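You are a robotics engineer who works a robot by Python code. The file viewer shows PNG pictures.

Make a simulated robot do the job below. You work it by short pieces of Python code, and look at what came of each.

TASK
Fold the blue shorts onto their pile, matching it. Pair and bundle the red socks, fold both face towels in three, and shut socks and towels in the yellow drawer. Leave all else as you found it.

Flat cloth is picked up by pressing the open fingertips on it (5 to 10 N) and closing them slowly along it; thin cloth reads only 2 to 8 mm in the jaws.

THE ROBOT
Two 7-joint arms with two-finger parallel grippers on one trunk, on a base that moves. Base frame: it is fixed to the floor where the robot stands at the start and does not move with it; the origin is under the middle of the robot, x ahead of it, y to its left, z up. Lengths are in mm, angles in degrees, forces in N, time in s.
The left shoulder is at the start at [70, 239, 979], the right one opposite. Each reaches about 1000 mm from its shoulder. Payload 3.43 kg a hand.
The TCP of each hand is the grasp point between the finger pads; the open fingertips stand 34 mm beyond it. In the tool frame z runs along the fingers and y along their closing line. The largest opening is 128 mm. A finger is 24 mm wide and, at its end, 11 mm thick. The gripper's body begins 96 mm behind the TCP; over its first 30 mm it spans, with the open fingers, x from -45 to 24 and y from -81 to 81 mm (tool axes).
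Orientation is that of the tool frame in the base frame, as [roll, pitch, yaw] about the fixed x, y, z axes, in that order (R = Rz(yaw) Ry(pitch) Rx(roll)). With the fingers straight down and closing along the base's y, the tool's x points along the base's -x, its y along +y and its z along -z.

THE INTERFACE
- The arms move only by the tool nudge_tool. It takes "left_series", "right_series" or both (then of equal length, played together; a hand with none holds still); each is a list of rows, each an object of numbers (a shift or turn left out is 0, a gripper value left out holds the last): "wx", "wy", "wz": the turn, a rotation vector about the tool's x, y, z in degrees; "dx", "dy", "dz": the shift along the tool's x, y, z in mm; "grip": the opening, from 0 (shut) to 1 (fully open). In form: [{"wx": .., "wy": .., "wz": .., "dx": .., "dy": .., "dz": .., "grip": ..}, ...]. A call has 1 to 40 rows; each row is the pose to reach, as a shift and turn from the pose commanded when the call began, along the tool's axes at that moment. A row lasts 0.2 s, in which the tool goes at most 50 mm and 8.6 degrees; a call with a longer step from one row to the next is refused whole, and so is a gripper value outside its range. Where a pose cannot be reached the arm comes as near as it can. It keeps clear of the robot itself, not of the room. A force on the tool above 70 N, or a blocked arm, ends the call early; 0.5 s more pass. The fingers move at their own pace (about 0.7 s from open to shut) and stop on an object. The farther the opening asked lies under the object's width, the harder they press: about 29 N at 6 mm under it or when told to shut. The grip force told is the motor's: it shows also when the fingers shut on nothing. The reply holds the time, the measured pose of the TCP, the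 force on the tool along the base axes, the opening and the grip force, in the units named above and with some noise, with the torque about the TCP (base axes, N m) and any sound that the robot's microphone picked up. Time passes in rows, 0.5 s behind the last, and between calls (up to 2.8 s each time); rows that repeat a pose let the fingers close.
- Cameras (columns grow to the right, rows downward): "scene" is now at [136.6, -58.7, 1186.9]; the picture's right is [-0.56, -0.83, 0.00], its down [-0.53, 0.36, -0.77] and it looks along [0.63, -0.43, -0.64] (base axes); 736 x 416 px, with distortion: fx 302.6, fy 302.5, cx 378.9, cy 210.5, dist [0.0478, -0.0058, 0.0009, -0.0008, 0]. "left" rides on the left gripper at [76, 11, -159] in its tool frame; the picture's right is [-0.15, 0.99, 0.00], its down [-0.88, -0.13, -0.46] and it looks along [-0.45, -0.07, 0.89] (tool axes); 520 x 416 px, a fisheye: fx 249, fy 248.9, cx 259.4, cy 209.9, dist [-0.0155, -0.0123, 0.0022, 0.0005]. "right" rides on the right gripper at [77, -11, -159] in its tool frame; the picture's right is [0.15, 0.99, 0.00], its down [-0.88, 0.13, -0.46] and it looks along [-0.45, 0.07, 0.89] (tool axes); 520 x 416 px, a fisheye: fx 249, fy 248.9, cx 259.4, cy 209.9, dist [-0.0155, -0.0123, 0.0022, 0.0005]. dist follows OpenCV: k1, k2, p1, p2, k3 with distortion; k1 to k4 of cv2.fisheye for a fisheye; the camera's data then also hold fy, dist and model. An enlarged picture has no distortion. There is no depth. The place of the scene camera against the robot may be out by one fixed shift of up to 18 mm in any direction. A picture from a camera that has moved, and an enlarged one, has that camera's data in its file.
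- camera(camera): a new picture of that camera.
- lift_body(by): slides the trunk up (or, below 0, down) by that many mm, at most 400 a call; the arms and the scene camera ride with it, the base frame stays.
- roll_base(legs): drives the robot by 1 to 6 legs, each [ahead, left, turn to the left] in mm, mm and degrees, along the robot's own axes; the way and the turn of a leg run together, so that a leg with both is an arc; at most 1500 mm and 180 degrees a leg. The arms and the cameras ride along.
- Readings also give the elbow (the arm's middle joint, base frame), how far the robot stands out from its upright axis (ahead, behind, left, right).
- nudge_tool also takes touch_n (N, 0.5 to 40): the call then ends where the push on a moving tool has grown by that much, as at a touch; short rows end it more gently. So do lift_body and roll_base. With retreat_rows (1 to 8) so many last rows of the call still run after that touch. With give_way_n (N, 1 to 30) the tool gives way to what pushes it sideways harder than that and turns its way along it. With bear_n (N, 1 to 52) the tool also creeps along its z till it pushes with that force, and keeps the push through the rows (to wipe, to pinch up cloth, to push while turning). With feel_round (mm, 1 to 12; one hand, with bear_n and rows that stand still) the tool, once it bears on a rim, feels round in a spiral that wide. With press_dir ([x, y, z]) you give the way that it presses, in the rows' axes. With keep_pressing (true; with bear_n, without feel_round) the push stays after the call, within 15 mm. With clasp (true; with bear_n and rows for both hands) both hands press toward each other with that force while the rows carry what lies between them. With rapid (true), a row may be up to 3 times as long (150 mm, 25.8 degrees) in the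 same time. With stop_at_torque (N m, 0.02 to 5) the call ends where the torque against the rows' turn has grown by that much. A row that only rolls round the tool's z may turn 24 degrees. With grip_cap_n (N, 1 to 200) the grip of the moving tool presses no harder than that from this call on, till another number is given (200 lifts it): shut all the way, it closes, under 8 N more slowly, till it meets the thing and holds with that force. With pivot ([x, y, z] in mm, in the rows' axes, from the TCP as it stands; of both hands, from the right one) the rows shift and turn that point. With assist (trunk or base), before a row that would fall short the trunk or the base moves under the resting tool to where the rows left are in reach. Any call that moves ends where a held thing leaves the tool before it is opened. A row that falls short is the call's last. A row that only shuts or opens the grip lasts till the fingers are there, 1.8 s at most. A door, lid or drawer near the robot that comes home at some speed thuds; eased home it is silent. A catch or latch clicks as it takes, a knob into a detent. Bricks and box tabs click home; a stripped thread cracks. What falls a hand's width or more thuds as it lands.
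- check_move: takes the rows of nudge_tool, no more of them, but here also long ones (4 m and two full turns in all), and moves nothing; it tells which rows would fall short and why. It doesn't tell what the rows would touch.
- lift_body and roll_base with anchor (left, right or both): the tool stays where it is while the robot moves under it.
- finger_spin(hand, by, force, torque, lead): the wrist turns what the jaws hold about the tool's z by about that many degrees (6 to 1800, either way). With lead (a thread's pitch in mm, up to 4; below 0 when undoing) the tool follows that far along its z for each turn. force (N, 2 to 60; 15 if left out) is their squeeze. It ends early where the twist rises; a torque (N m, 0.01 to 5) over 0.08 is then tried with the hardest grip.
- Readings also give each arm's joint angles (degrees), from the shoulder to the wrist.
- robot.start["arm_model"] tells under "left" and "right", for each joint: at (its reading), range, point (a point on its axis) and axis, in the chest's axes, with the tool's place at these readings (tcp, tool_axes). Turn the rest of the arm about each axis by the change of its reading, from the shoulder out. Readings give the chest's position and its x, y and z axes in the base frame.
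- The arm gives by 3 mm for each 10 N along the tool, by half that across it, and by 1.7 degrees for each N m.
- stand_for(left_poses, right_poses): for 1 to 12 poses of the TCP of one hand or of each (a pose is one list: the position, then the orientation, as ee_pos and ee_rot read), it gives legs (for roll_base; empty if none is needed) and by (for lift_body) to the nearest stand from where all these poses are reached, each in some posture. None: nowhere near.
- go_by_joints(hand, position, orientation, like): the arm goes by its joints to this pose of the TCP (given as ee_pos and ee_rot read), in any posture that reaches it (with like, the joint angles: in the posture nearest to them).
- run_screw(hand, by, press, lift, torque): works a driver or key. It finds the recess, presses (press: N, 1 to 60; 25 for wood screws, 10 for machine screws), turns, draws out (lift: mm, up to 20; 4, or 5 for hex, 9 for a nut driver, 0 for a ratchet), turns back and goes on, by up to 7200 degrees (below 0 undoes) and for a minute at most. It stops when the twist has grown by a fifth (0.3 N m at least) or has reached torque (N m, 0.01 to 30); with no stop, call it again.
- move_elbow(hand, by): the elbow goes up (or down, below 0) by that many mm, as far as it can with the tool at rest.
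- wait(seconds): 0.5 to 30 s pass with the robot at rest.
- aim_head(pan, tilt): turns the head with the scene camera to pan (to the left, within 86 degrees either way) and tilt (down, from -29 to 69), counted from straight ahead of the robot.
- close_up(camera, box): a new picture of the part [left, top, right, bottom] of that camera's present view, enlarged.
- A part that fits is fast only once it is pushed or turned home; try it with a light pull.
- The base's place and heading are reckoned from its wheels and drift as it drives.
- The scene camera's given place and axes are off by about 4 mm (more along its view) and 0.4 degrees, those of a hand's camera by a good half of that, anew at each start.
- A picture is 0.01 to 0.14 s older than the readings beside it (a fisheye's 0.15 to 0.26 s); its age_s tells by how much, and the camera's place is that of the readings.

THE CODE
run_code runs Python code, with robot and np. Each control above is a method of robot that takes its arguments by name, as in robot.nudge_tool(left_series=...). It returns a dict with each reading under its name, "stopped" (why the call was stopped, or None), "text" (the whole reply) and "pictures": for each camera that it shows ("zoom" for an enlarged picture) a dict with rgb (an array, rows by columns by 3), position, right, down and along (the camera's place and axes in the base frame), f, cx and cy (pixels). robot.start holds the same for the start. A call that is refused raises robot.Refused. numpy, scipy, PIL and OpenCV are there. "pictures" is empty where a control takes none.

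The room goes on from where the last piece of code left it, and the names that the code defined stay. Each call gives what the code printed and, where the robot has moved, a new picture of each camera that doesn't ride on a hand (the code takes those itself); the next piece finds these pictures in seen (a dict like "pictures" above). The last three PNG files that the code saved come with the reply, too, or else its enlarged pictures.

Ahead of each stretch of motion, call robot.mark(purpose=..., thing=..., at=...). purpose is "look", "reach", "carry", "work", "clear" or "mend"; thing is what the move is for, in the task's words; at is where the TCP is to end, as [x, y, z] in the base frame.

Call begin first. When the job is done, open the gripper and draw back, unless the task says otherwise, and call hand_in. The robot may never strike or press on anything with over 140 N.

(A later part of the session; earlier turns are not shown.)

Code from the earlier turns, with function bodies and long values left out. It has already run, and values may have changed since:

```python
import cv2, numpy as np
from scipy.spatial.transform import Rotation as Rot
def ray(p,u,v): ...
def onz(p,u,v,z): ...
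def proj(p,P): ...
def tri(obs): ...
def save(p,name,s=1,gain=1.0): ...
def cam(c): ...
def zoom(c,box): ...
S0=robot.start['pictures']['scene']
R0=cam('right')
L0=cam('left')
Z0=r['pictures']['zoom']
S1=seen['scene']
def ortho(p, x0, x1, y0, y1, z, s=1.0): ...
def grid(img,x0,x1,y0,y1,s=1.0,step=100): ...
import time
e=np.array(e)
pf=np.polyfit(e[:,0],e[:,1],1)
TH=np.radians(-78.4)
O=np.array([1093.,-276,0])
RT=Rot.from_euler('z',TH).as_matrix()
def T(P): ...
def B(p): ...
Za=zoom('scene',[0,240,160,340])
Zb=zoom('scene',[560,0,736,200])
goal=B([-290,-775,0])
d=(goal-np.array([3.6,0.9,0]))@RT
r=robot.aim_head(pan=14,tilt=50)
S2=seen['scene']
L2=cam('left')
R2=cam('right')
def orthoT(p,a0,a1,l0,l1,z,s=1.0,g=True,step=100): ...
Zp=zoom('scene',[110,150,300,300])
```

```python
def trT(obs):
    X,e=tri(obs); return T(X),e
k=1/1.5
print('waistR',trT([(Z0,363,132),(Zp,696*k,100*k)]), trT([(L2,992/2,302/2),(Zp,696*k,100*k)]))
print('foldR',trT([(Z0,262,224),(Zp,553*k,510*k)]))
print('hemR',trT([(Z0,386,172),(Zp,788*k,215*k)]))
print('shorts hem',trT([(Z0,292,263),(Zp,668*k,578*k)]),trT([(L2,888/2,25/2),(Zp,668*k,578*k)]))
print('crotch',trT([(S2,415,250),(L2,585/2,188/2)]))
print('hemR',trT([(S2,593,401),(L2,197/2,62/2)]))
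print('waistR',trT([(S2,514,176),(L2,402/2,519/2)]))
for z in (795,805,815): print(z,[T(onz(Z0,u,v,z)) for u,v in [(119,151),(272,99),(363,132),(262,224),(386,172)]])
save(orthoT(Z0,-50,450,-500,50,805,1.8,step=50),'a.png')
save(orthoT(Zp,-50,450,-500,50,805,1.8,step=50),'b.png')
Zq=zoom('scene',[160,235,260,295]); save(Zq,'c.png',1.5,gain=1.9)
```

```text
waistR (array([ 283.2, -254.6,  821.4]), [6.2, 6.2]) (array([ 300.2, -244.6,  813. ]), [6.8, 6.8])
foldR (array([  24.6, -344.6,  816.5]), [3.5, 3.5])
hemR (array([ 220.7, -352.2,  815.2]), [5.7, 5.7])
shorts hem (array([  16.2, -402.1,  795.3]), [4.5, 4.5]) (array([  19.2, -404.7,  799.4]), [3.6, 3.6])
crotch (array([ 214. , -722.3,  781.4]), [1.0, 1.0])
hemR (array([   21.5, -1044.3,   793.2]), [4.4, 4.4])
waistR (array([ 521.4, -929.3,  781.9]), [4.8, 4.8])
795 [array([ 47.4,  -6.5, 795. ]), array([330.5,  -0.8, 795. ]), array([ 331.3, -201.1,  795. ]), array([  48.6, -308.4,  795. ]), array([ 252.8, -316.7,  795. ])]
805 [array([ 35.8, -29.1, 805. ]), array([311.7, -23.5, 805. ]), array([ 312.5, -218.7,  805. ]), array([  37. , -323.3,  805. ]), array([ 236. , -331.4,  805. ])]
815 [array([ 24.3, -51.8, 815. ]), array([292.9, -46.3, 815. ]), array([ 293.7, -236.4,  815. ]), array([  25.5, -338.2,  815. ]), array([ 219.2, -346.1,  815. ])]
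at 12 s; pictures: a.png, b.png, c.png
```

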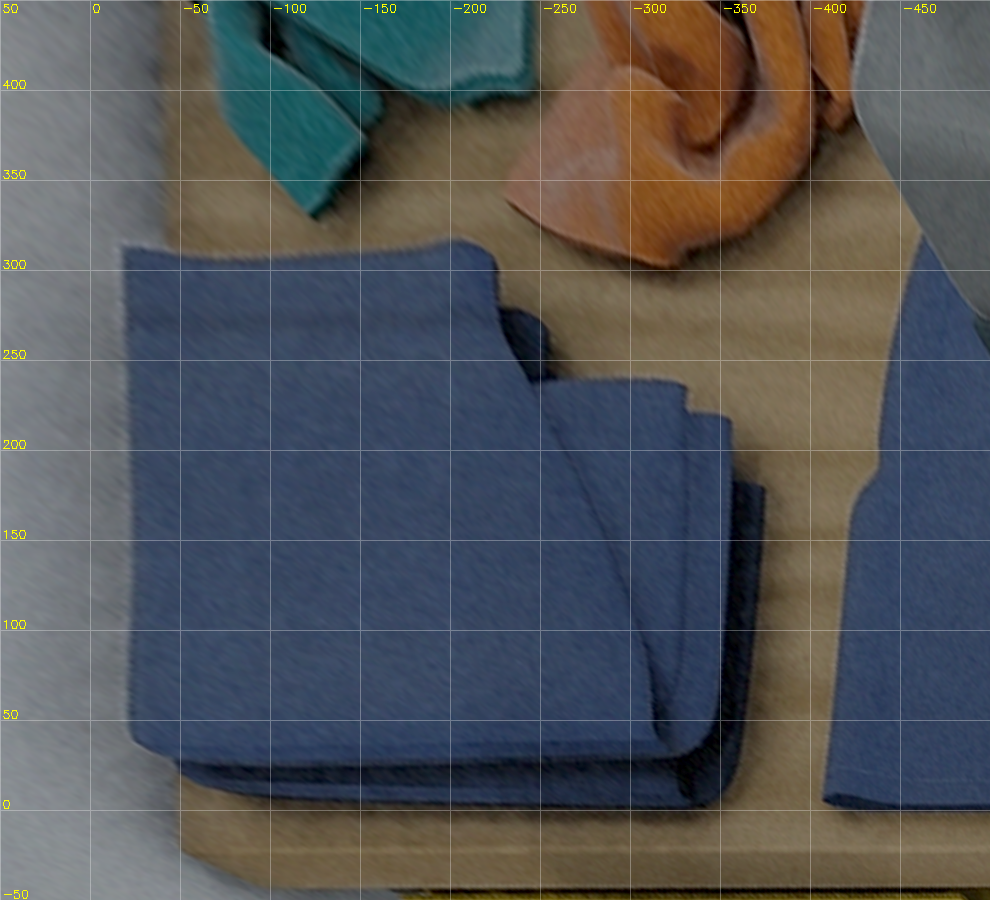

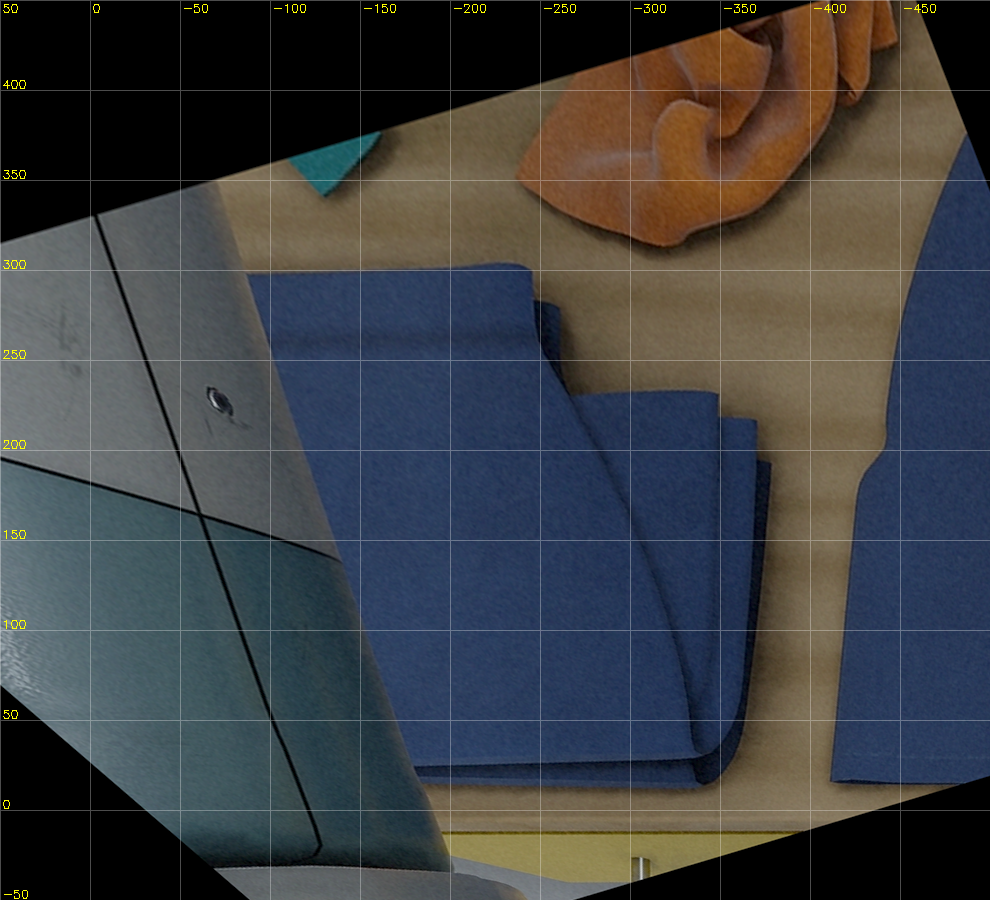

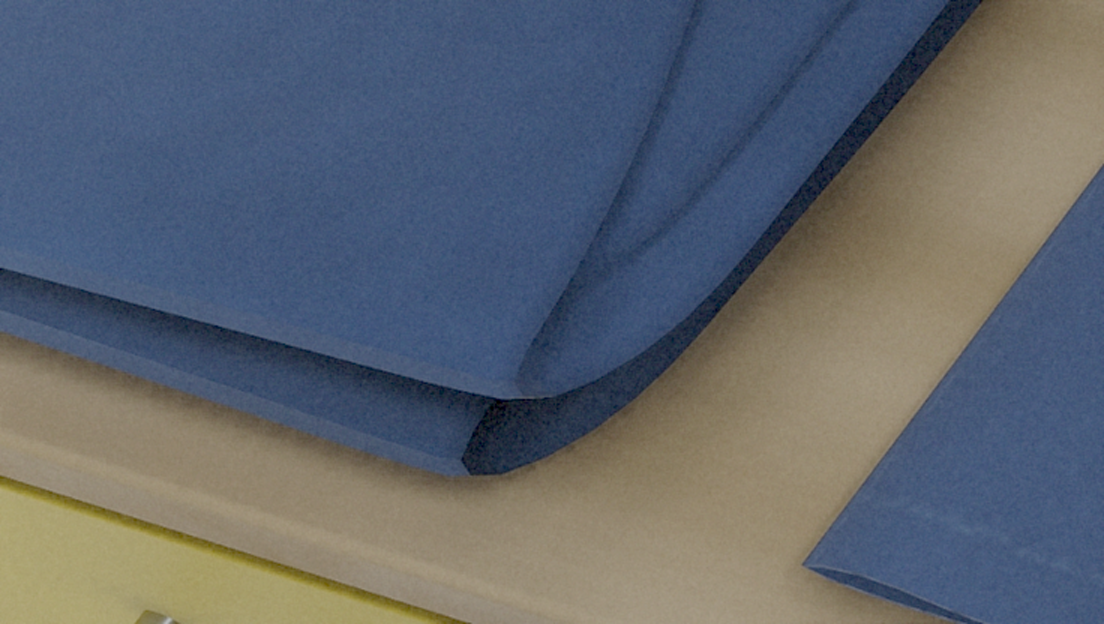

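```python
save(R2,'a.png',2,1.3)
ST={'r':r}
def upd(r):
    ST['r']=r; return r
def meas(h):
    r=ST['r']; return T(r[h+'_ee_pos']), RT.T@Rot.from_euler('xyz',r[h+'_ee_rot'],degrees=True).as_matrix()
RD=np.diag([-1.,1,-1])
def ori(yaw=0,fwd=0,left=0):
    # fingers down, closing along table y; yaw about vertical; then the fingertips lean ahead (fwd) / to the left (left)
    return Rot.from_rotvec([np.radians(left),-np.radians(fwd),0]).as_matrix()@Rot.from_euler('z',yaw,degrees=True).as_matrix()@RD
def tcp(tip,R): return np.array(tip,float)-34*R[:,2]
def poseB(p,R): return [float(x) for x in list(B(p))+list(Rot.from_matrix(RT@R).as_euler('xyz',degrees=True))]
def row(p0,R0,p,R,g=None):
    d=R0.T@(np.array(p)-p0); w=Rot.from_matrix(R0.T@R).as_rotvec(degrees=True)
    o=dict(dx=float(d[0]),dy=float(d[1]),dz=float(d[2]),wx=float(w[0]),wy=float(w[1]),wz=float(w[2]))
    if g is not None: o['grip']=float(np.clip(g/128.,0,1))
    return o
def chk(left=None,right=None):
    kw={}
    for h,w in (('left',left),('right',right)):
        if w is not None:
            p0,R0=meas(h); kw[h+'_series']=[row(p0,R0,x[0],x[1]) for x in w]
    t=robot.check_move(**kw); return t['text']
print(ori(0,20,0)[:,2],ori(0,0,20)[:,2],meas('left'),meas('right'))
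ZT=778
for fw in (0,15,30):
  Rl=ori(0,fw); Rr=ori(0,0)
  print(fw,chk(left=[(tcp(p,Rl),Rl) for p in ([490,-535,900],[490,-535,ZT],[490,-720,ZT+170],[490,-905,ZT+10])],
          right=[(tcp(p,Rr),Rr) for p in ([50,-415,900],[50,-415,ZT],[50,-720,ZT+280],[50,-1025,ZT+10])]))
```

```text
[ 0.3  0.  -0.9] [ 0.   0.3 -0.9] (array([ 284.9, -785.2, 1034.4]), array([[-1., -0., -0.],
       [-0.,  1.,  0.],
       [ 0.,  0., -1.]])) (array([   68. , -1151.9,  1089.6]), array([[-1., -0., -0.],
       [-0.,  1.,  0.],
       [ 0.,  0., -1.]]))
0 left hand would fall short: row 1, 4 (row 1: the arm would meet the other arm; short by 40.0 mm and 0.0 degrees; no clear posture reaches the last pose from here; it does with the base 200.0 mm ahead and 0.0 to the left; with assist the robot looks for a place from which the rows are in reach)
right hand would fall short: row 1, 2, 3, 4 (row 1: joint 4 at its end (1 is at the shoulder); short by 600.0 mm and 2.0 degrees; the last pose is in reach with the trunk moved by 100.0 mm; with assist the robot looks for a place from which the rows are in reach)
15 left hand would fall short: row 2 (row 2: the arm would meet the other arm; short by 32.0 mm and 0.0 degrees; another posture of the arm reaches the last pose; with assist the robot looks for a place from which the rows are in reach)
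right hand would fall short: row 1, 2, 3, 4 (row 1: joint 4 at its end (1 is at the shoulder); short by 600.0 mm and 2.0 degrees; the last pose is in reach with the trunk moved by 100.0 mm; with assist the robot looks for a place from which the rows are in reach)
30 right hand would fall short: row 1, 2, 3, 4 (row 1: joint 4 at its end (1 is at the shoulder); short by 600.0 mm and 2.0 degrees; the last pose is in reach with the trunk moved by 100.0 mm; with assist the robot looks for a place from which the rows are in reach)
at 12 s; pictures: scene, a.png
```

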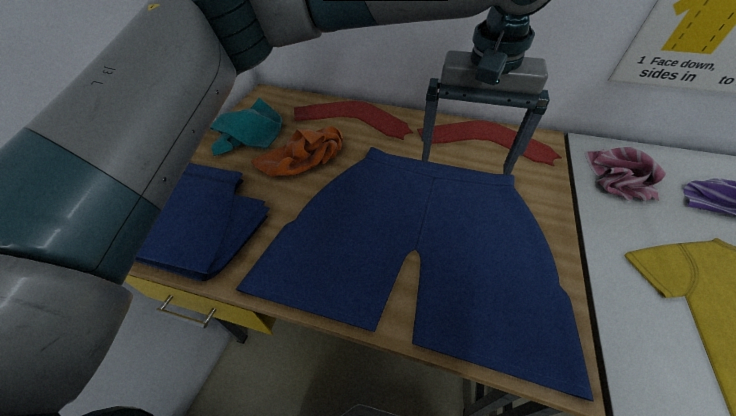

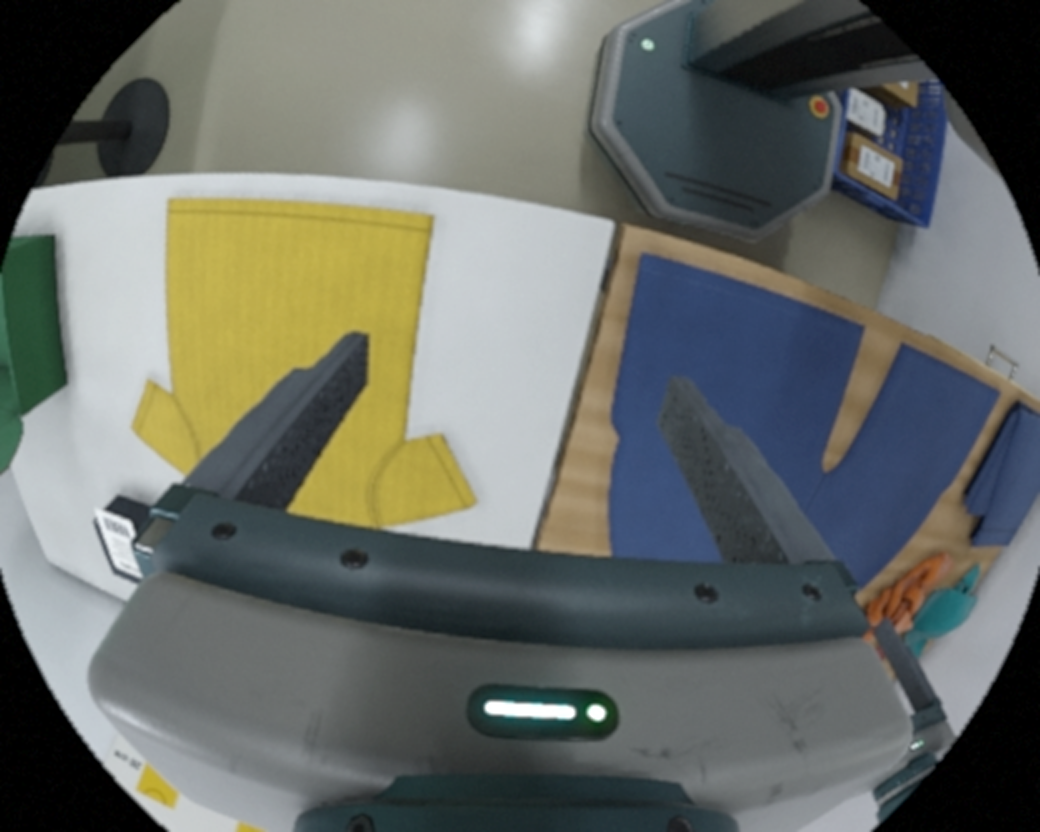

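```python
AM=robot.start['arm_model']
def rotm(ax,ang):
    ax=np.array(ax,float); ax/=np.linalg.norm(ax); K=np.array([[0,-ax[2],ax[1]],[ax[2],0,-ax[0]],[-ax[1],ax[0],0]])
    return np.eye(3)+np.sin(ang)*K+(1-np.cos(ang))*K@K
def fk(h,q):
    m=AM[h]; R=np.eye(3); t=np.zeros(3); pts=[];axs=[]
    for i in range(7):
        p=np.array(m['point'][i]); a=np.array(m['axis'][i])
        pts.append(R@p+t); axs.append(R@a)
        Ri=rotm(a,np.radians(q[i]-m['at'][i])); t=R@(p-Ri@p)+t; R=R@Ri
    return R@np.array(m['tcp'])+t, R@np.array(m['tool_axes']).T, np.array(pts),np.array(axs)
def chest():
    r=ST['r']; return T(r['chest position']), RT.T@np.array(r['chest axes']).T
def stand(a,l,hd,z): return np.array([a,l,z],float),Rot.from_euler('z',hd,degrees=True).as_matrix()
def ik(h,p,R,q0,ch=None,it=80,qpref=None,kn=0.0):
    c,C=ch or chest(); p=C.T@(np.array(p)-c); R=C.T@R; q=np.array(q0,float); lo,hi=np.array(AM[h]['range']).T
    for k in range(it):
        P,Rr,pts,axs=fk(h,q); e=np.r_[(p-P)/300,Rot.from_matrix(R@Rr.T).as_rotvec()]
        J=np.vstack([np.cross(axs,P-pts).T/300,axs.T])
        Ji=J.T@np.linalg.inv(J@J.T+1e-3*np.eye(6)); dq=Ji@e
        if kn and k<it-10:
            ref=(lo+hi)/2 if qpref is None else np.array(qpref)
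            dq+=(np.eye(7)-Ji@J)@(kn*np.radians(ref-q)*(300/(hi-lo))**2)
        dq*=min(1,0.3/(np.abs(dq).max()+1e-9))
        q=np.clip(q+np.degrees(dq),lo+2,hi-2)
        if np.linalg.norm(e)<1e-4 and not kn: break
    P,Rr,pts,axs=fk(h,q)
    return q,np.linalg.norm(p-P)+300*np.linalg.norm(Rot.from_matrix(R@Rr.T).as_rotvec()),pts@C.T+c
for h in ('left','right'):
    c,C=chest(); P,Rr,pts,_=fk(h,ST['r'][h+'_joint angles']); print(h,C@P+c,meas(h)[0]); print(pts@C.T+c)
print('column',[T(onz(R2,u/2,v/2,200)) for u,v in [(690,68),(770,95),(592,120),(655,213),(757,238),(830,195)]], chest()[0])
rng=np.random.default_rng(0)
def allik(h,p,R,ch=None,n=25):
    lo,hi=np.array(AM[h]['range']).T; out=[]
    for i in range(n):
        q,e,pts=ik(h,p,R,rng.uniform(lo,hi),ch,it=120,kn=0.1)
        if e<2 and not any(np.abs(q-o[0]).max()<15 for o in out): out.append((q,pts[3]))
    return out
for h,p in (('right',[50,-415,812]),('right',[200,-900,812]),('left',[490,-535,812]),('left',[200,-500,812])):
    print(h,p)
    for q,el in allik(h,p,ori()): print('  ',q,el)
```

```text
left [ 281.9 -783.8 1037. ] [ 284.9 -785.2 1034.4]
[[-231.8 -609.8 1159.2]
 [-235.4 -533.7 1159.2]
 [-112.3 -503.1 1180. ]
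 [ 182.1 -463.4 1232.1]
 [ 235.3 -561.2 1248.8]
 [ 281.6 -784.  1273. ]
 [ 281.6 -784.  1218. ]]
right [   64.7 -1150.4  1092.1] [   68.  -1151.9  1089.6]
[[ -216.4  -935.9  1159.2]
 [ -212.8 -1012.   1159.1]
 [ -192.2 -1137.4  1178.7]
 [ -116.  -1422.7  1240. ]
 [  -42.  -1347.1  1278.2]
 [   64.7 -1150.8  1328.1]
 [   64.7 -1150.7  1273.1]]
column [array([-365.4, -868. ,  200. ]), array([-377.9, -672.5,  200. ]), array([ -181.4, -1046.5,   200. ]), array([ -18.5, -873.3,  200. ]), array([ -35.8, -624.2,  200. ]), array([-206.2, -457. ,  200. ])] [-290.6 -777.7 1158.8]
right [50, -415, 812]
right [200, -900, 812]
   [ 65.8  37.1 -78.1 120.8  71.9 -96.9  83.2] [  129.7 -1229.2  1017.6]
   [  79.8   37.7  -96.1  120.8 -103.3   83.7  -93.1] [  150.4 -1231.5  1092.5]
left [490, -535, 812]
   [  83.    16.6  -95.2   44.3  -89.5   80.2 -154.7] [ 176.2 -423.  1105.3]
   [ 67.1  10.6 -42.8  44.3  43.4 -99.5  17.1] [ 162.4 -457.5 1015.9]
left [200, -500, 812]
   [  73.1   51.1  -86.6  119.2 -104.    86.7 -114.5] [  32.  -208.  1075.6]
   [ 60.1  49.3 -69.2 119.2  72.  -96.8  62.6] [  18.  -216.6 1018.4]
at 12 s; pictures: none, as the robot has not moved
```

```python
def analytic_ok(h,p,R,ch):
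    pass
def segd(p1,q1,p2,q2):
    s=np.linspace(0,1,12)[:,None]; A=p1+(q1-p1)*s; Bb=p2+(q2-p2)*s
    return np.linalg.norm(A[:,None]-Bb[None],axis=-1).min()
def caps(pts,p,R):
    camp=np.array(p)+R@np.array([76,0,-170])
    return [(pts[1],pts[3],70),(pts[3],pts[5],55),(pts[5],np.array(p)-R[:,2]*120,60),(np.array(p)-R[:,2]*110-R[:,1]*55,np.array(p)-R[:,2]*110+R[:,1]*55,40),(camp,camp,30)]
def clear(c1,c2): return min(segd(a[0],a[1],b[0],b[1])-a[2]-b[2] for a in c1 for b in c2)
QL=[65,37,-78,110,72,-97,70]; QR=[80,37,-96,110,-103,84,-93]
lo,hi=np.array(AM['left']['range']).T
# reach map of the left arm, robot frame, trunk heights
for zc in (1160,1260,1360):
    print('chest',zc)
    for x in (250,350,450,550,650,750):
        s='';q=QL
        for y in range(300,-401,-50):
            q,e,pts=ik('left',[x,y,812],ori(),q,stand(0,0,0,zc),it=50,kn=0.05); s+='%4d'%min(e,99)
        print(x,s)
print('    '+''.join('%4d'%y for y in range(300,-401,-50)))
```

```text
chest 1160
250   99  99  99  99  99  64   0   0   0   0   0  31  99  99  99
350   23  33  28   8   0   0   0   0   0   0   0   0  66  99  99
450    0   0   0   0   0   0   0   0   0   0   0   0  64  99  99
550    0   0   0   0   0   0   0   0   0   0   0   1  99  99  99
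650    0   0   0   0   0   0   0   0   0   0  25  99  99  99  99
750    0   0   0   0   0   0   0   0  61  99  99  99  99  99  99
chest 1260
250   78  87  78  53  16   0   0   0   0   0   0   0  86  99  99
350    0   0   0   0   0   0   0   0   0   0   0   0  62  99  99
450    0   0   0   0   0   0   0   0   0   0   0   0  87  99  99
550    0   0   0   0   0   0   0   0   0   0   0  43  99  99  99
650    0   0   0   0   0   0   0   0   0   0  99  99  99  99  99
750    0   0   0   0   0   0   0   5  61  99  99  99  99  99  99
chest 1360
250    0   0   0   0   0   0   0   0   0   0   0   0  74  99  99
350    0   0   0   0   0   0   0   0   0   0   0   0  83  99  99
450    0   0   0   0   0   0   0   0   0   0   0   4  99  99  99
550    0   0   0   0   0   0   0   0   0   0   0  99  99  99  99
650    0   0   0   0   0   0   0   0   0  96  99  99  99  99  99
750    0   0   0   0   0  12  27  45  92  99  99  99  99  99  99
     300 250 200 150 100  50   0 -50-100-150-200-250-300-350-400
at 12 s; pictures: none, as the robot has not moved
```

```python
def margin(h,q):
    lo,hi=np.array(AM[h]['range']).T; return np.minimum(q-lo,hi-q).min()
def evalst(ch,Lp,Rp,verb=False):
    ql=np.array(QL,float);qr=np.array(QR,float);worst=0;mc=999;mm=99
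    for (pl,Rl),(pr,Rr) in zip(Lp,Rp):
        ql,el,ptl=ik('left',pl,Rl,ql,ch,it=45,kn=0.05); qr,er,ptr=ik('right',pr,Rr,qr,ch,it=45,kn=0.05)
        c=clear(caps(ptl,pl,Rl),caps(ptr,pr,Rr)); worst=max(worst,el,er); mc=min(mc,c); mm=min(mm,margin('left',ql),margin('right',qr))
        if verb: print(ql,round(el),qr,round(er),round(c),ptl[3],ptr[3])
    return worst,mc,mm
res=[]
t0=time.time()
for a in (-270,-230,-190):
  for l in (-810,-850):
    for hd in (8,16):
      for z in (1270,1340):
        for fl,fr in ((0,25),(-12,30)):
            Rl=ori(0,fl);Rr=ori(0,fr)
            Lp=[(tcp(p,Rl),Rl) for p in ([65,-410,ZT],[65,-720,ZT+230],[65,-1030,ZT+15])]
            Rp=[(tcp(p,Rr),Rr) for p in ([455,-510,ZT],[455,-720,ZT+160],[455,-930,ZT+15])]
            res.append((evalst(stand(a,l,hd,z),Lp,Rp),a,l,hd,z,fl,fr))
res.sort(key=lambda x:(round(x[0][0]),-x[0][2]))
for x in res[:14]: print(np.array(x[0]),x[1:])
print(time.time()-t0)
```

```text
[ 0.  68.2  3.6] (-190, -850, 16, 1340, -12, 30)
[ 0.  56.7  2.2] (-190, -850, 16, 1270, -12, 30)
[ 0.  59.1  2.1] (-230, -850, 16, 1270, -12, 30)
[ 3.4 55.   2. ] (-230, -850, 16, 1270, 0, 25)
[ 4.4 49.5  2. ] (-190, -810, 8, 1270, -12, 30)
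[11.1 43.4  2. ] (-230, -810, 8, 1270, -12, 30)
[22.  44.5  2. ] (-270, -850, 16, 1270, -12, 30)
[27.3 98.9  2. ] (-190, -810, 16, 1340, 0, 25)
[33.2 46.8  2. ] (-230, -810, 8, 1270, 0, 25)
[37.5 51.5  2. ] (-190, -810, 8, 1340, -12, 30)
[ 46.1 104.9   2. ] (-230, -810, 16, 1340, 0, 25)
[49.7 57.7  2. ] (-190, -810, 16, 1340, -12, 30)
[60.4 97.2  2. ] (-190, -850, 16, 1340, 0, 25)
[61.3 86.7  3.8] (-270, -850, 16, 1340, 0, 25)
3.804870843887329
at 12 s; pictures: none, as the robot has not moved
```

```python
def basepose():
    x,y,h=ST['r']['robot x, y, heading']; p=T([x,y,0]); return np.array([p[0],p[1],h-np.degrees(TH)])
def leg_to(a,l,hd,frm=None):
    b=basepose() if frm is None else np.array(frm,float); h=np.radians(b[2]); d=np.array([[np.cos(h),np.sin(h)],[-np.sin(h),np.cos(h)]])@(np.array([a,l])-b[:2]); th=np.radians(hd-b[2])
    if abs(th)>1e-3:
        V=np.array([[np.sin(th),-(1-np.cos(th))],[1-np.cos(th),np.sin(th)]])/th; d=np.linalg.solve(V,d)
    return [float(d[0]),float(d[1]),float(np.degrees(th))]
robot.mark(purpose='reach',thing='blue shorts',at=list(B([80,-410,860])))
upd(robot.lift_body(by=130))
lg=leg_to(-228,-848,16); print(lg)
upd(robot.roll_base(legs=[lg])); print(ST['r']['stopped'],basepose())
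upd(robot.aim_head(pan=2,tilt=57)); print(ST['r']['text'])
```

```text
[50.81782431706377, -84.01983180751195, 13.399999999999991]
None [-232.2 -849.9   15.6]
clock: 17.4
left_ee_pos: [447.1, -749.5, 1164.3]
left_ee_rot: [179.9, -0.1, 117.2]
left_wrist_force: [-0.3, -0.2, 0.0]
left_moment: [0.02, -0.06, -0.01]
left_gripper_width: 128.1
left_gripper_force: 0.1
left_joint angles: [99.4, 11.1, -85.5, 91.4, 99.4, -96.0, 81.1]
left_elbow: [698.0, -522.0, 1362.0]
right_ee_pos: [23.8, -705.0, 1219.5]
right_ee_rot: [179.9, -0.2, 117.3]
right_wrist_force: [-1.1, -0.3, 0.2]
right_moment: [0.06, -0.21, 0.0]
right_gripper_width: 128.1
right_gripper_force: 0.1
right_joint angles: [143.0, 78.9, -113.6, 136.8, -62.4, 102.4, -121.1]
right_elbow: [-299.0, -649.0, 1371.0]
trunk travel left (down, up): [-770.0, 170.0]
robot x, y, heading: [213.8, -219.3, -62.8]
stands out: [620.0, 300.0, 350.0, 730.0]
chest position: [214.9, -223.6, 1289.2]
chest axes: [[0.4581, -0.8889, -0.0034], [0.8889, 0.4581, 0.0018], [0.0, -0.0039, 1.0]]
head pan, tilt: [1.9, 57.0]
at 17 s; pictures: scene
```

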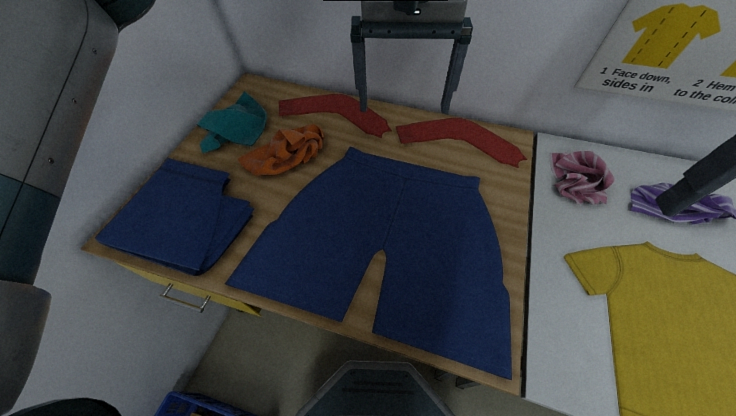

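```python
S3=seen['scene']; L3=cam('left'); R3=cam('right')
Z3a=zoom('scene',[200,130,540,390]); Z3p=zoom('scene',[70,130,280,300])
save(orthoT(Z3a,-50,600,-1100,-350,780,1.3,step=50),'a.png')
save(orthoT(L3,-50,600,-1100,-350,780,1.3,step=50),'b.png')
save(orthoT(R3,-50,600,-1100,-350,780,1.3,step=50),'c.png')
print(T(Z3a['position']),T(L3['position']),T(R3['position']))
```

```text
[-102.4 -811.9 1470.1] [ 257.  -737.4 1324.2] [  135.8 -1164.3  1378.3]
at 17 s; pictures: a.png, b.png, c.png
```

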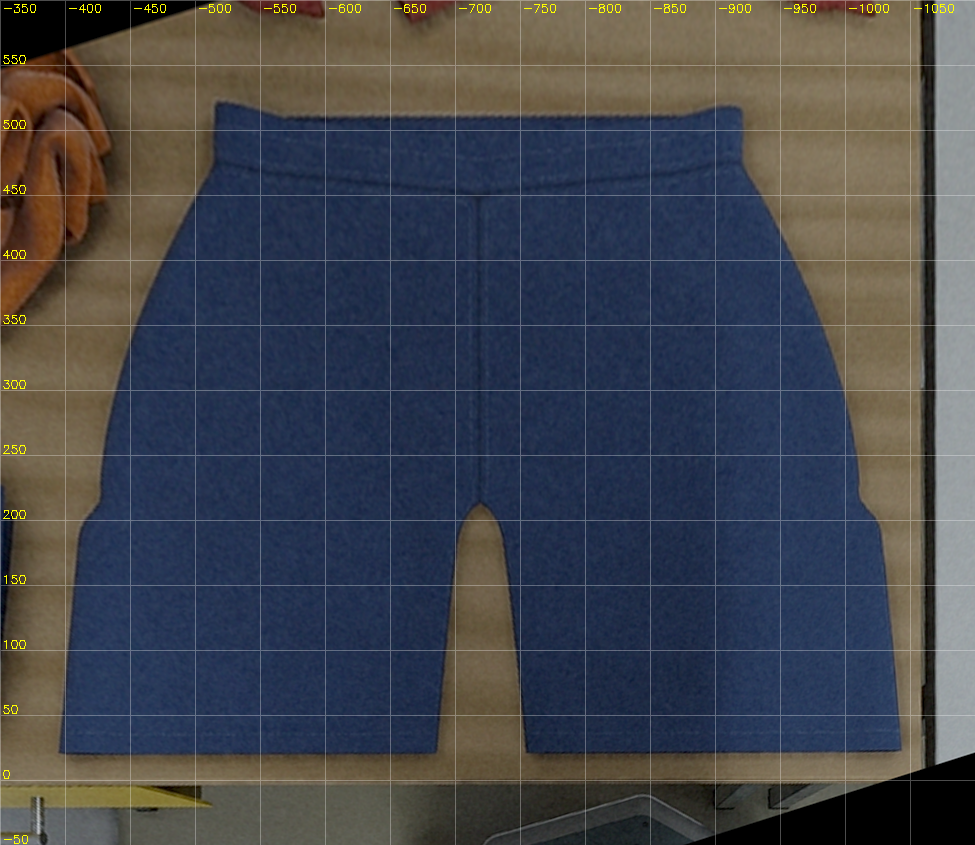

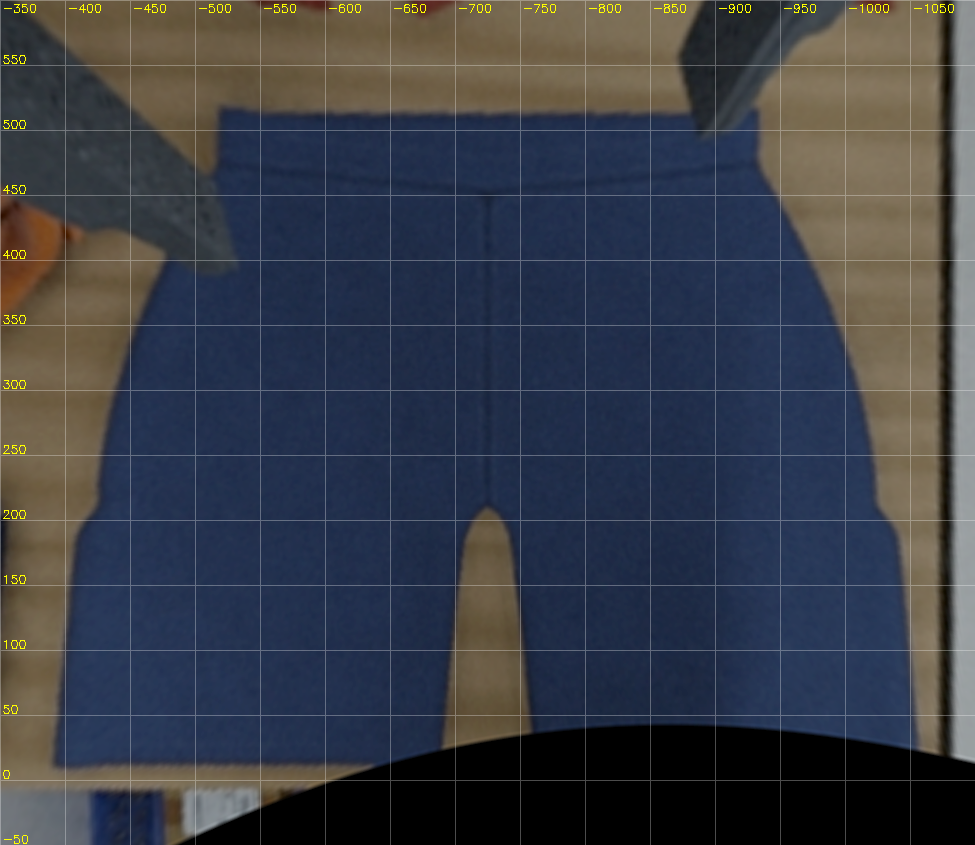

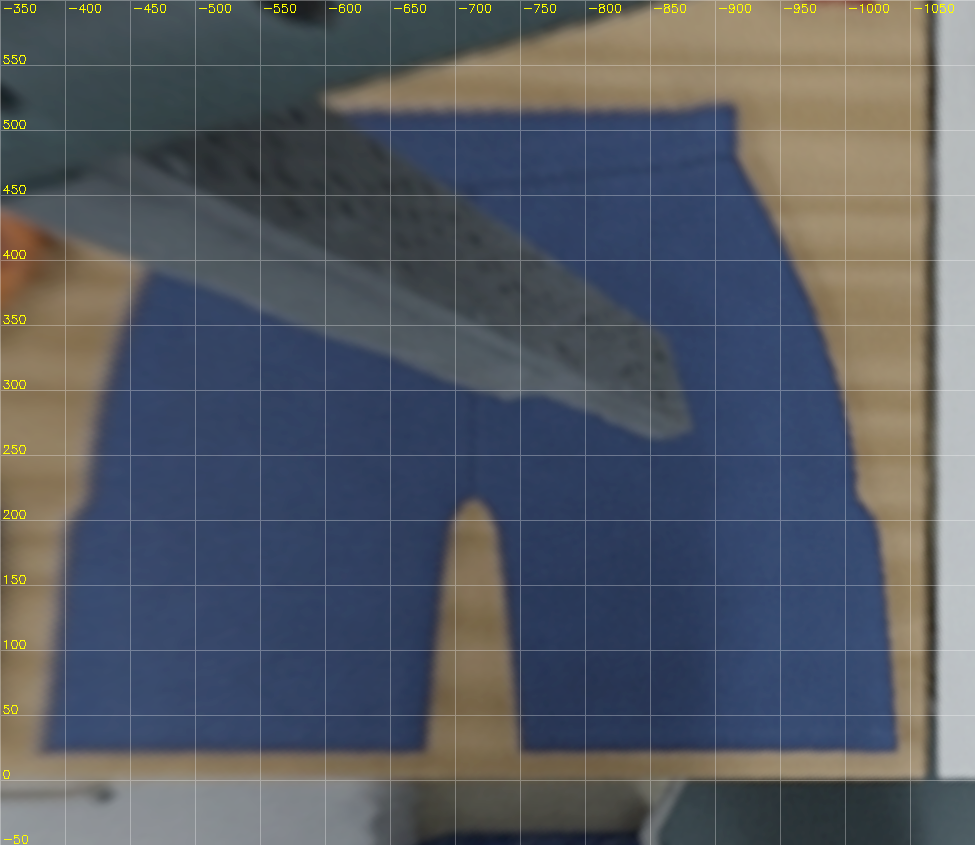

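```python
from scipy.interpolate import PchipInterpolator, CubicSpline
CMD={}
def cur(h): return CMD.get(h) or meas(h)
def plan(W,v=42.,w=7.5,n=None,ease=True,start=None):
    # W: {hand:[(tcp,R,grip or None),...]}, equal length; gives rows of absolute poses
    hs=list(W); P={};Q={};G={}
    for h in hs:
        p0,R0=(start or {}).get(h) or cur(h)
        P[h]=np.array([p0]+[x[0] for x in W[h]],float)
        Q[h]=np.array([np.zeros(3)]+[Rot.from_matrix(x[1]@R0.T).as_rotvec(degrees=True) for x in W[h]])
        g=[GR.get(h,128.)]
        for x in W[h]: g.append(g[-1] if len(x)<3 or x[2] is None else x[2])
        G[h]=(np.array(g,float),R0)
    c=np.max([np.maximum(np.linalg.norm(np.diff(P[h],axis=0),axis=1)/v,np.linalg.norm(np.diff(Q[h],axis=0),axis=1)/w) for h in hs],axis=0)
    c=np.maximum(c,0.3); s=np.r_[0,np.cumsum(c)]
    N=n or max(2,int(np.ceil(s[-1]+(2 if ease else 0))))
    while True:
        if ease:
            t=(np.arange(N)+.5); k=min(2.5,N/2); sp=np.minimum(1,np.minimum(t,N-t)/k); u=np.cumsum(sp)/sp.sum()*s[-1]
        else: u=np.arange(1,N+1)/N*s[-1]
        u=np.minimum(u,s[-1]); out={}; ok=True
        for h in hs:
            p=PchipInterpolator(s,P[h])(u); q=PchipInterpolator(s,Q[h])(u); g=np.interp(u,s,G[h][0])
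            Rs=[Rot.from_rotvec(x,degrees=True).as_matrix()@G[h][1] for x in q]
            out[h]=list(zip(p,Rs,g))
            dp=np.linalg.norm(np.diff(np.vstack([P[h][:1],p]),axis=0),axis=1).max()
            dr=max(np.degrees(Rot.from_matrix(a.T@b).magnitude()) for a,b in zip([G[h][1]]+Rs[:-1],Rs))
            ok&=dp<49 and dr<8.4
        if ok: return out
        N+=1
GR={'left':128.,'right':128.}
def torows(A):
    kw={}
    for h in A:
        p0,R0=cur(h); rows=[]; gl=GR[h]
        for p,R,g in A[h]:
            send=g is not None and (abs(g-gl)>=3.2 or (abs(g-gl)>1e-6 and (g==0 or g==128)))
            if send: gl=g
            rows.append(row(p0,R0,p,R,g if send else None))
        kw[h+'_series']=rows
    return kw
def test(A,thin=1):
    if thin>1: A={h:A[h][thin-1::thin]+[A[h][-1]] for h in A}
    return robot.check_move(**torows(A))['text']
def show(r=None):
    r=r or ST['r']
    print('t',r['clock'],'stopped:',r['stopped'], *[l for l in r['text'].split('\n') if not l.startswith(('clock','left_','right_','trunk t','robot x','stands','chest','head'))])
    for h in ('left','right'):
        p,R=meas(h); print(' ',h,'tip',p+34*R[:,2],'z',np.round(R[:,2]*100),'y',np.round(R[:,1]*100),'F',np.array(r[h+'_wrist_force'])@RT,'w',r[h+'_gripper_width'],r[h+'_gripper_force'],'q',np.round(r[h+'_joint angles']),'elb',np.round(T(r[h+'_elbow'])))
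def run(A,quiet=False,**kw):
    n=len(next(iter(A.values()))); k=int(np.ceil(n/40)); m=int(np.ceil(n/k))
    for i in range(0,n,m):
        Ai={h:A[h][i:i+m] for h in A}; rows=torows(Ai)
        r=upd(robot.nudge_tool(**rows,**kw))
        for h in A:
            gs=[x['grip'] for x in rows[h+'_series'] if 'grip' in x]
            if gs: GR[h]=gs[-1]*128
            CMD.pop(h,None)
            if not r['stopped'] and not any(x in kw for x in('bear_n','give_way_n','touch_n')) and np.linalg.norm(meas(h)[0]-Ai[h][-1][0])<6: CMD[h]=(np.array(Ai[h][-1][0]),Ai[h][-1][1])
        if r['stopped']: break
    if not quiet: show()
    return r
def tp(tip,R,g=None): return (tcp(tip,R),R,g)
def mark(purpose,thing,p): robot.mark(purpose=purpose,thing=thing,at=[float(x) for x in B(p)])
ZT=789
Rl=ori(0,-12); Rr=ori(0,28)
Wap={'left':[tp([230,-560,1050],ori(10,-4),90),tp([90,-430,900],Rl,44),tp([75,-424,ZT+25],Rl,44)],
     'right':[tp([400,-1020,1100],ori(10,12),90),tp([440,-620,910],Rr,44),tp([440,-521,ZT+30],Rr,44)]}
A=plan(Wap); print(len(A['left'])); print(test(A))
def foldpath(l0,l1,a,h,R,z0,z1,k=7):
    return [tp([a,(l0+l1)/2+(l0-l1)/2*np.cos(t),z0+(z1-z0)*t/np.pi+h*np.sin(t)],R) for t in np.linspace(0,np.pi,k+1)[1:]]
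AA={'left':A['left'][1::2]+[A['left'][-1]]+foldpath(-443,-1000,75,245,Rl,ZT,ZT+15,12),'right':A['right'][1::2]+[A['right'][-1]]+foldpath(-540,-903,440,160,Rr,ZT,ZT+15,12)}
print(len(AA['left']),test(AA))
```

```text
23
every row is in reach
24 every row is in reach
at 17 s; pictures: scene
```

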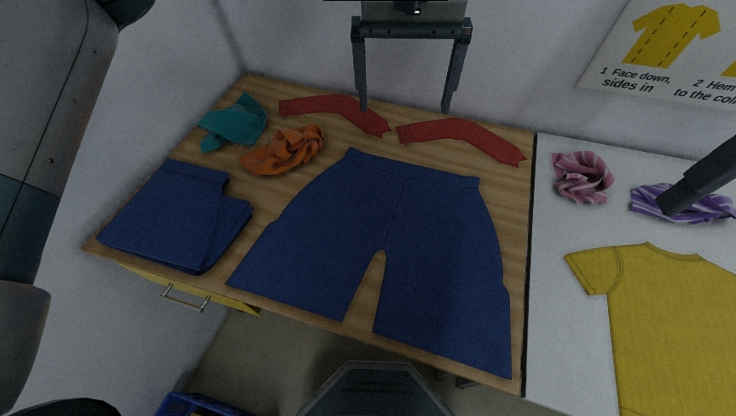

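```python
mark('reach','blue shorts',[75,-424,ZT+59])
run(A)
L4=cam('left');R4=cam('right')
save(L4,'a.png',2,1.3);save(R4,'b.png',2,1.3)
```

```text
t 23.3 stopped: None left joints allow a turn about the tool's z of: [220.0, -120.0] right joints allow a turn about the tool's z of: [270.0, -90.0]
  left tip [  74.2 -423.5  814.7] z [-21.  -0. -98.] y [ -0. 100.  -0.] F [ 0.   0.2 -0.3] w 46.2 0.0 q [  70.   58. -100.  120.   76.  -80.   48.] elb [ -97. -201. 1198.]
  right tip [ 439.1 -520.5  819.9] z [ 47.  -0. -88.] y [  0. 100.  -0.] F [-0.1  0.3  0.3] w 45.6 0.1 q [  81.  -15. -119.   54. -112.   64.  -81.] elb [ 248. -822. 1209.]
at 23 s; pictures: scene, a.png, b.png
```

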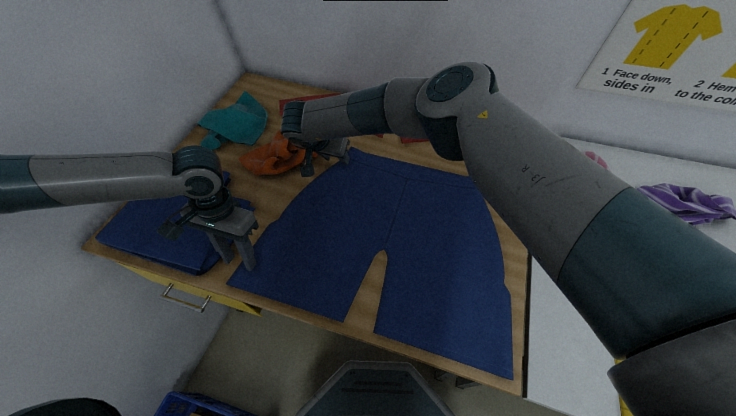

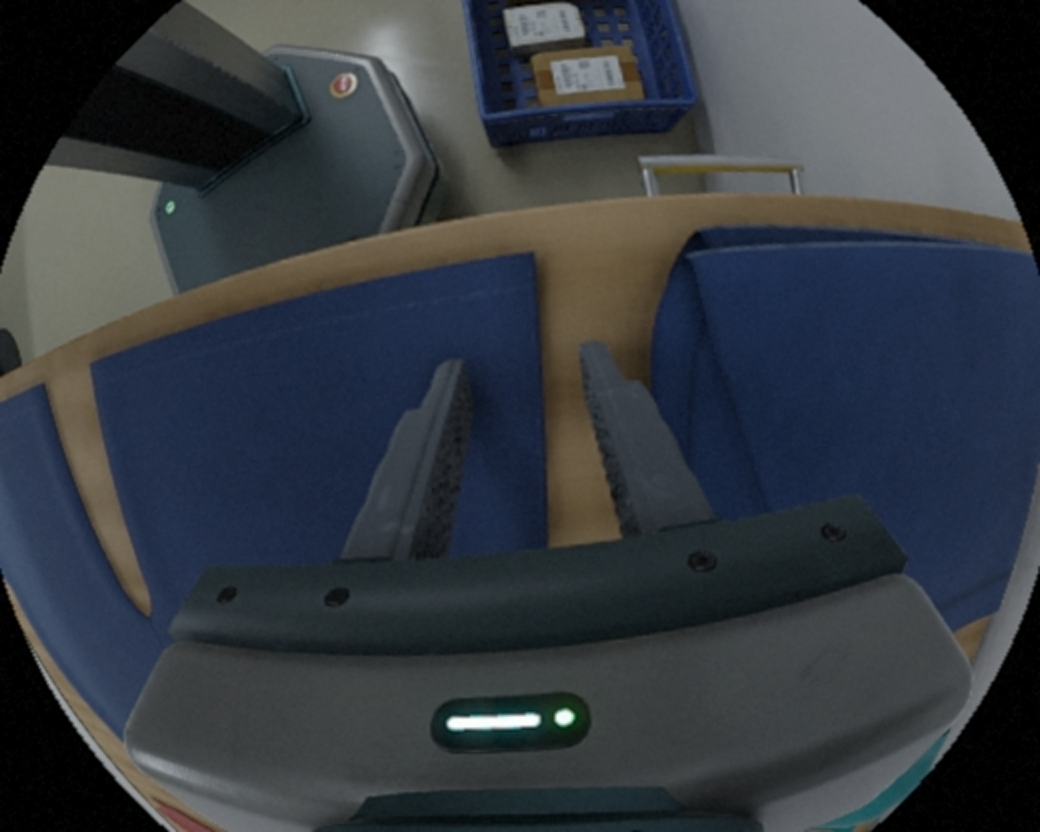

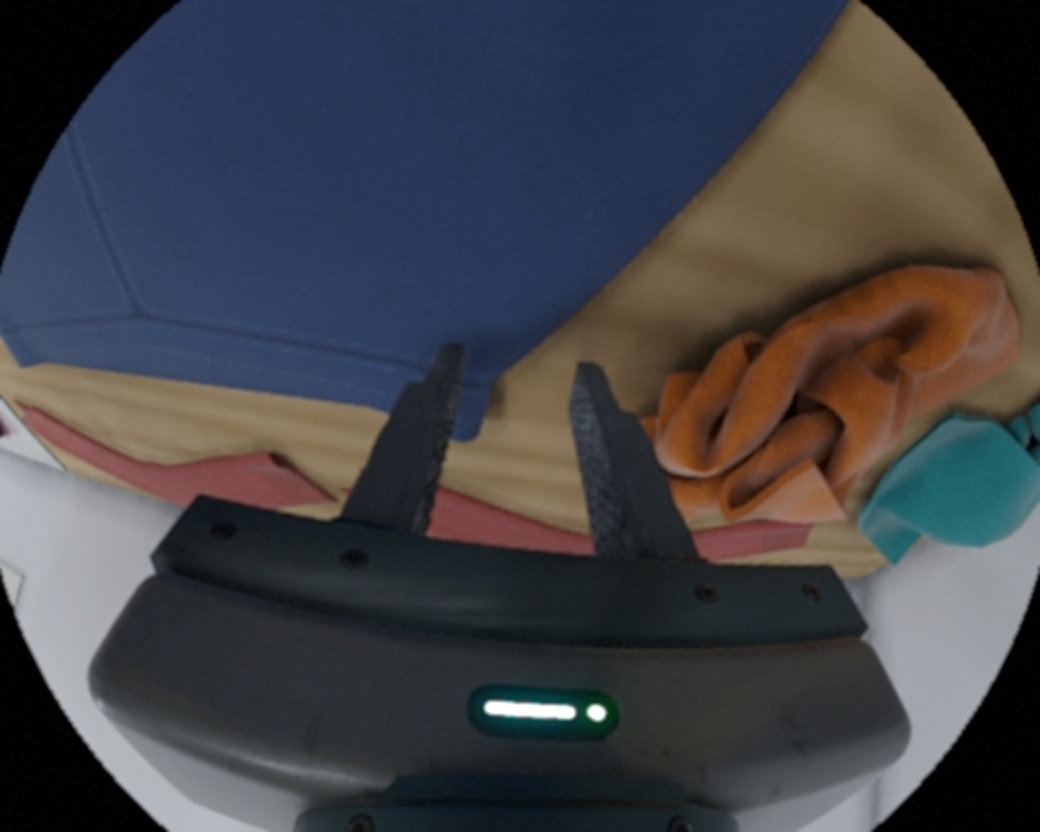

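```python
def ptT(p,u,v,z,s=1): return T(onz(p,(u+.5)/s-.5,(v+.5)/s-.5,z))
for z in (785,792):
    print(z,'L edge',[ptT(L4,u,v,z,2) for u,v in [(534,253),(543,370),(549,540),(91,365)]])
    print(z,'R edge',[ptT(R4,u,v,z,2) for u,v in [(495,380),(560,325),(650,243),(137,316)]])
def o2uv(p,a,l,z): return proj(p,B([a,l,z]))[0]
print('hem corner',trT([(L4,267,126),(L3,*o2uv(L3,10,-391,780))]),trT([(L4,267,126),(R3,*o2uv(R3,21,-381,780))]))
print('waist seam',trT([(R4,68.3,157.8),(L3,*o2uv(L3,453,-725,780))]))
save(orthoT(L4,-50,350,-450,0,822,2,step=50),'a.png')
save(orthoT(Z3p,-50,350,-450,0,812,2,step=50),'b.png')
save(orthoT(L3,-50,350,-450,0,822,2,step=50),'c.png')
```

```text
785 L edge [array([  22.7, -409.6,  785. ]), array([  78.5, -413.1,  785. ]), array([ 169.7, -421.5,  785. ]), array([  23.6, -713.9,  785. ])]
785 R edge [array([ 487.4, -528.6,  785. ]), array([ 440.7, -502.4,  785. ]), array([ 386.6, -475.4,  785. ]), array([ 464.7, -754.5,  785. ])]
792 L edge [array([  23.2, -409.7,  792. ]), array([  77.4, -413. ,  792. ]), array([ 165.8, -421.2,  792. ]), array([  24. , -704.9,  792. ])]
792 R edge [array([ 478.9, -528.7,  792. ]), array([ 434.1, -503.6,  792. ]), array([ 382.3, -477.7,  792. ]), array([ 457.2, -745.3,  792. ])]
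hem corner (array([  23.9, -409.8,  809.8]), [0.4, 0.4]) (array([  24.4, -409.4,  801.7]), [0.7, 0.7])
waist seam (array([ 442.6, -726. ,  806.5]), [0.9, 0.9])
at 23 s; pictures: a.png, b.png, c.png
```

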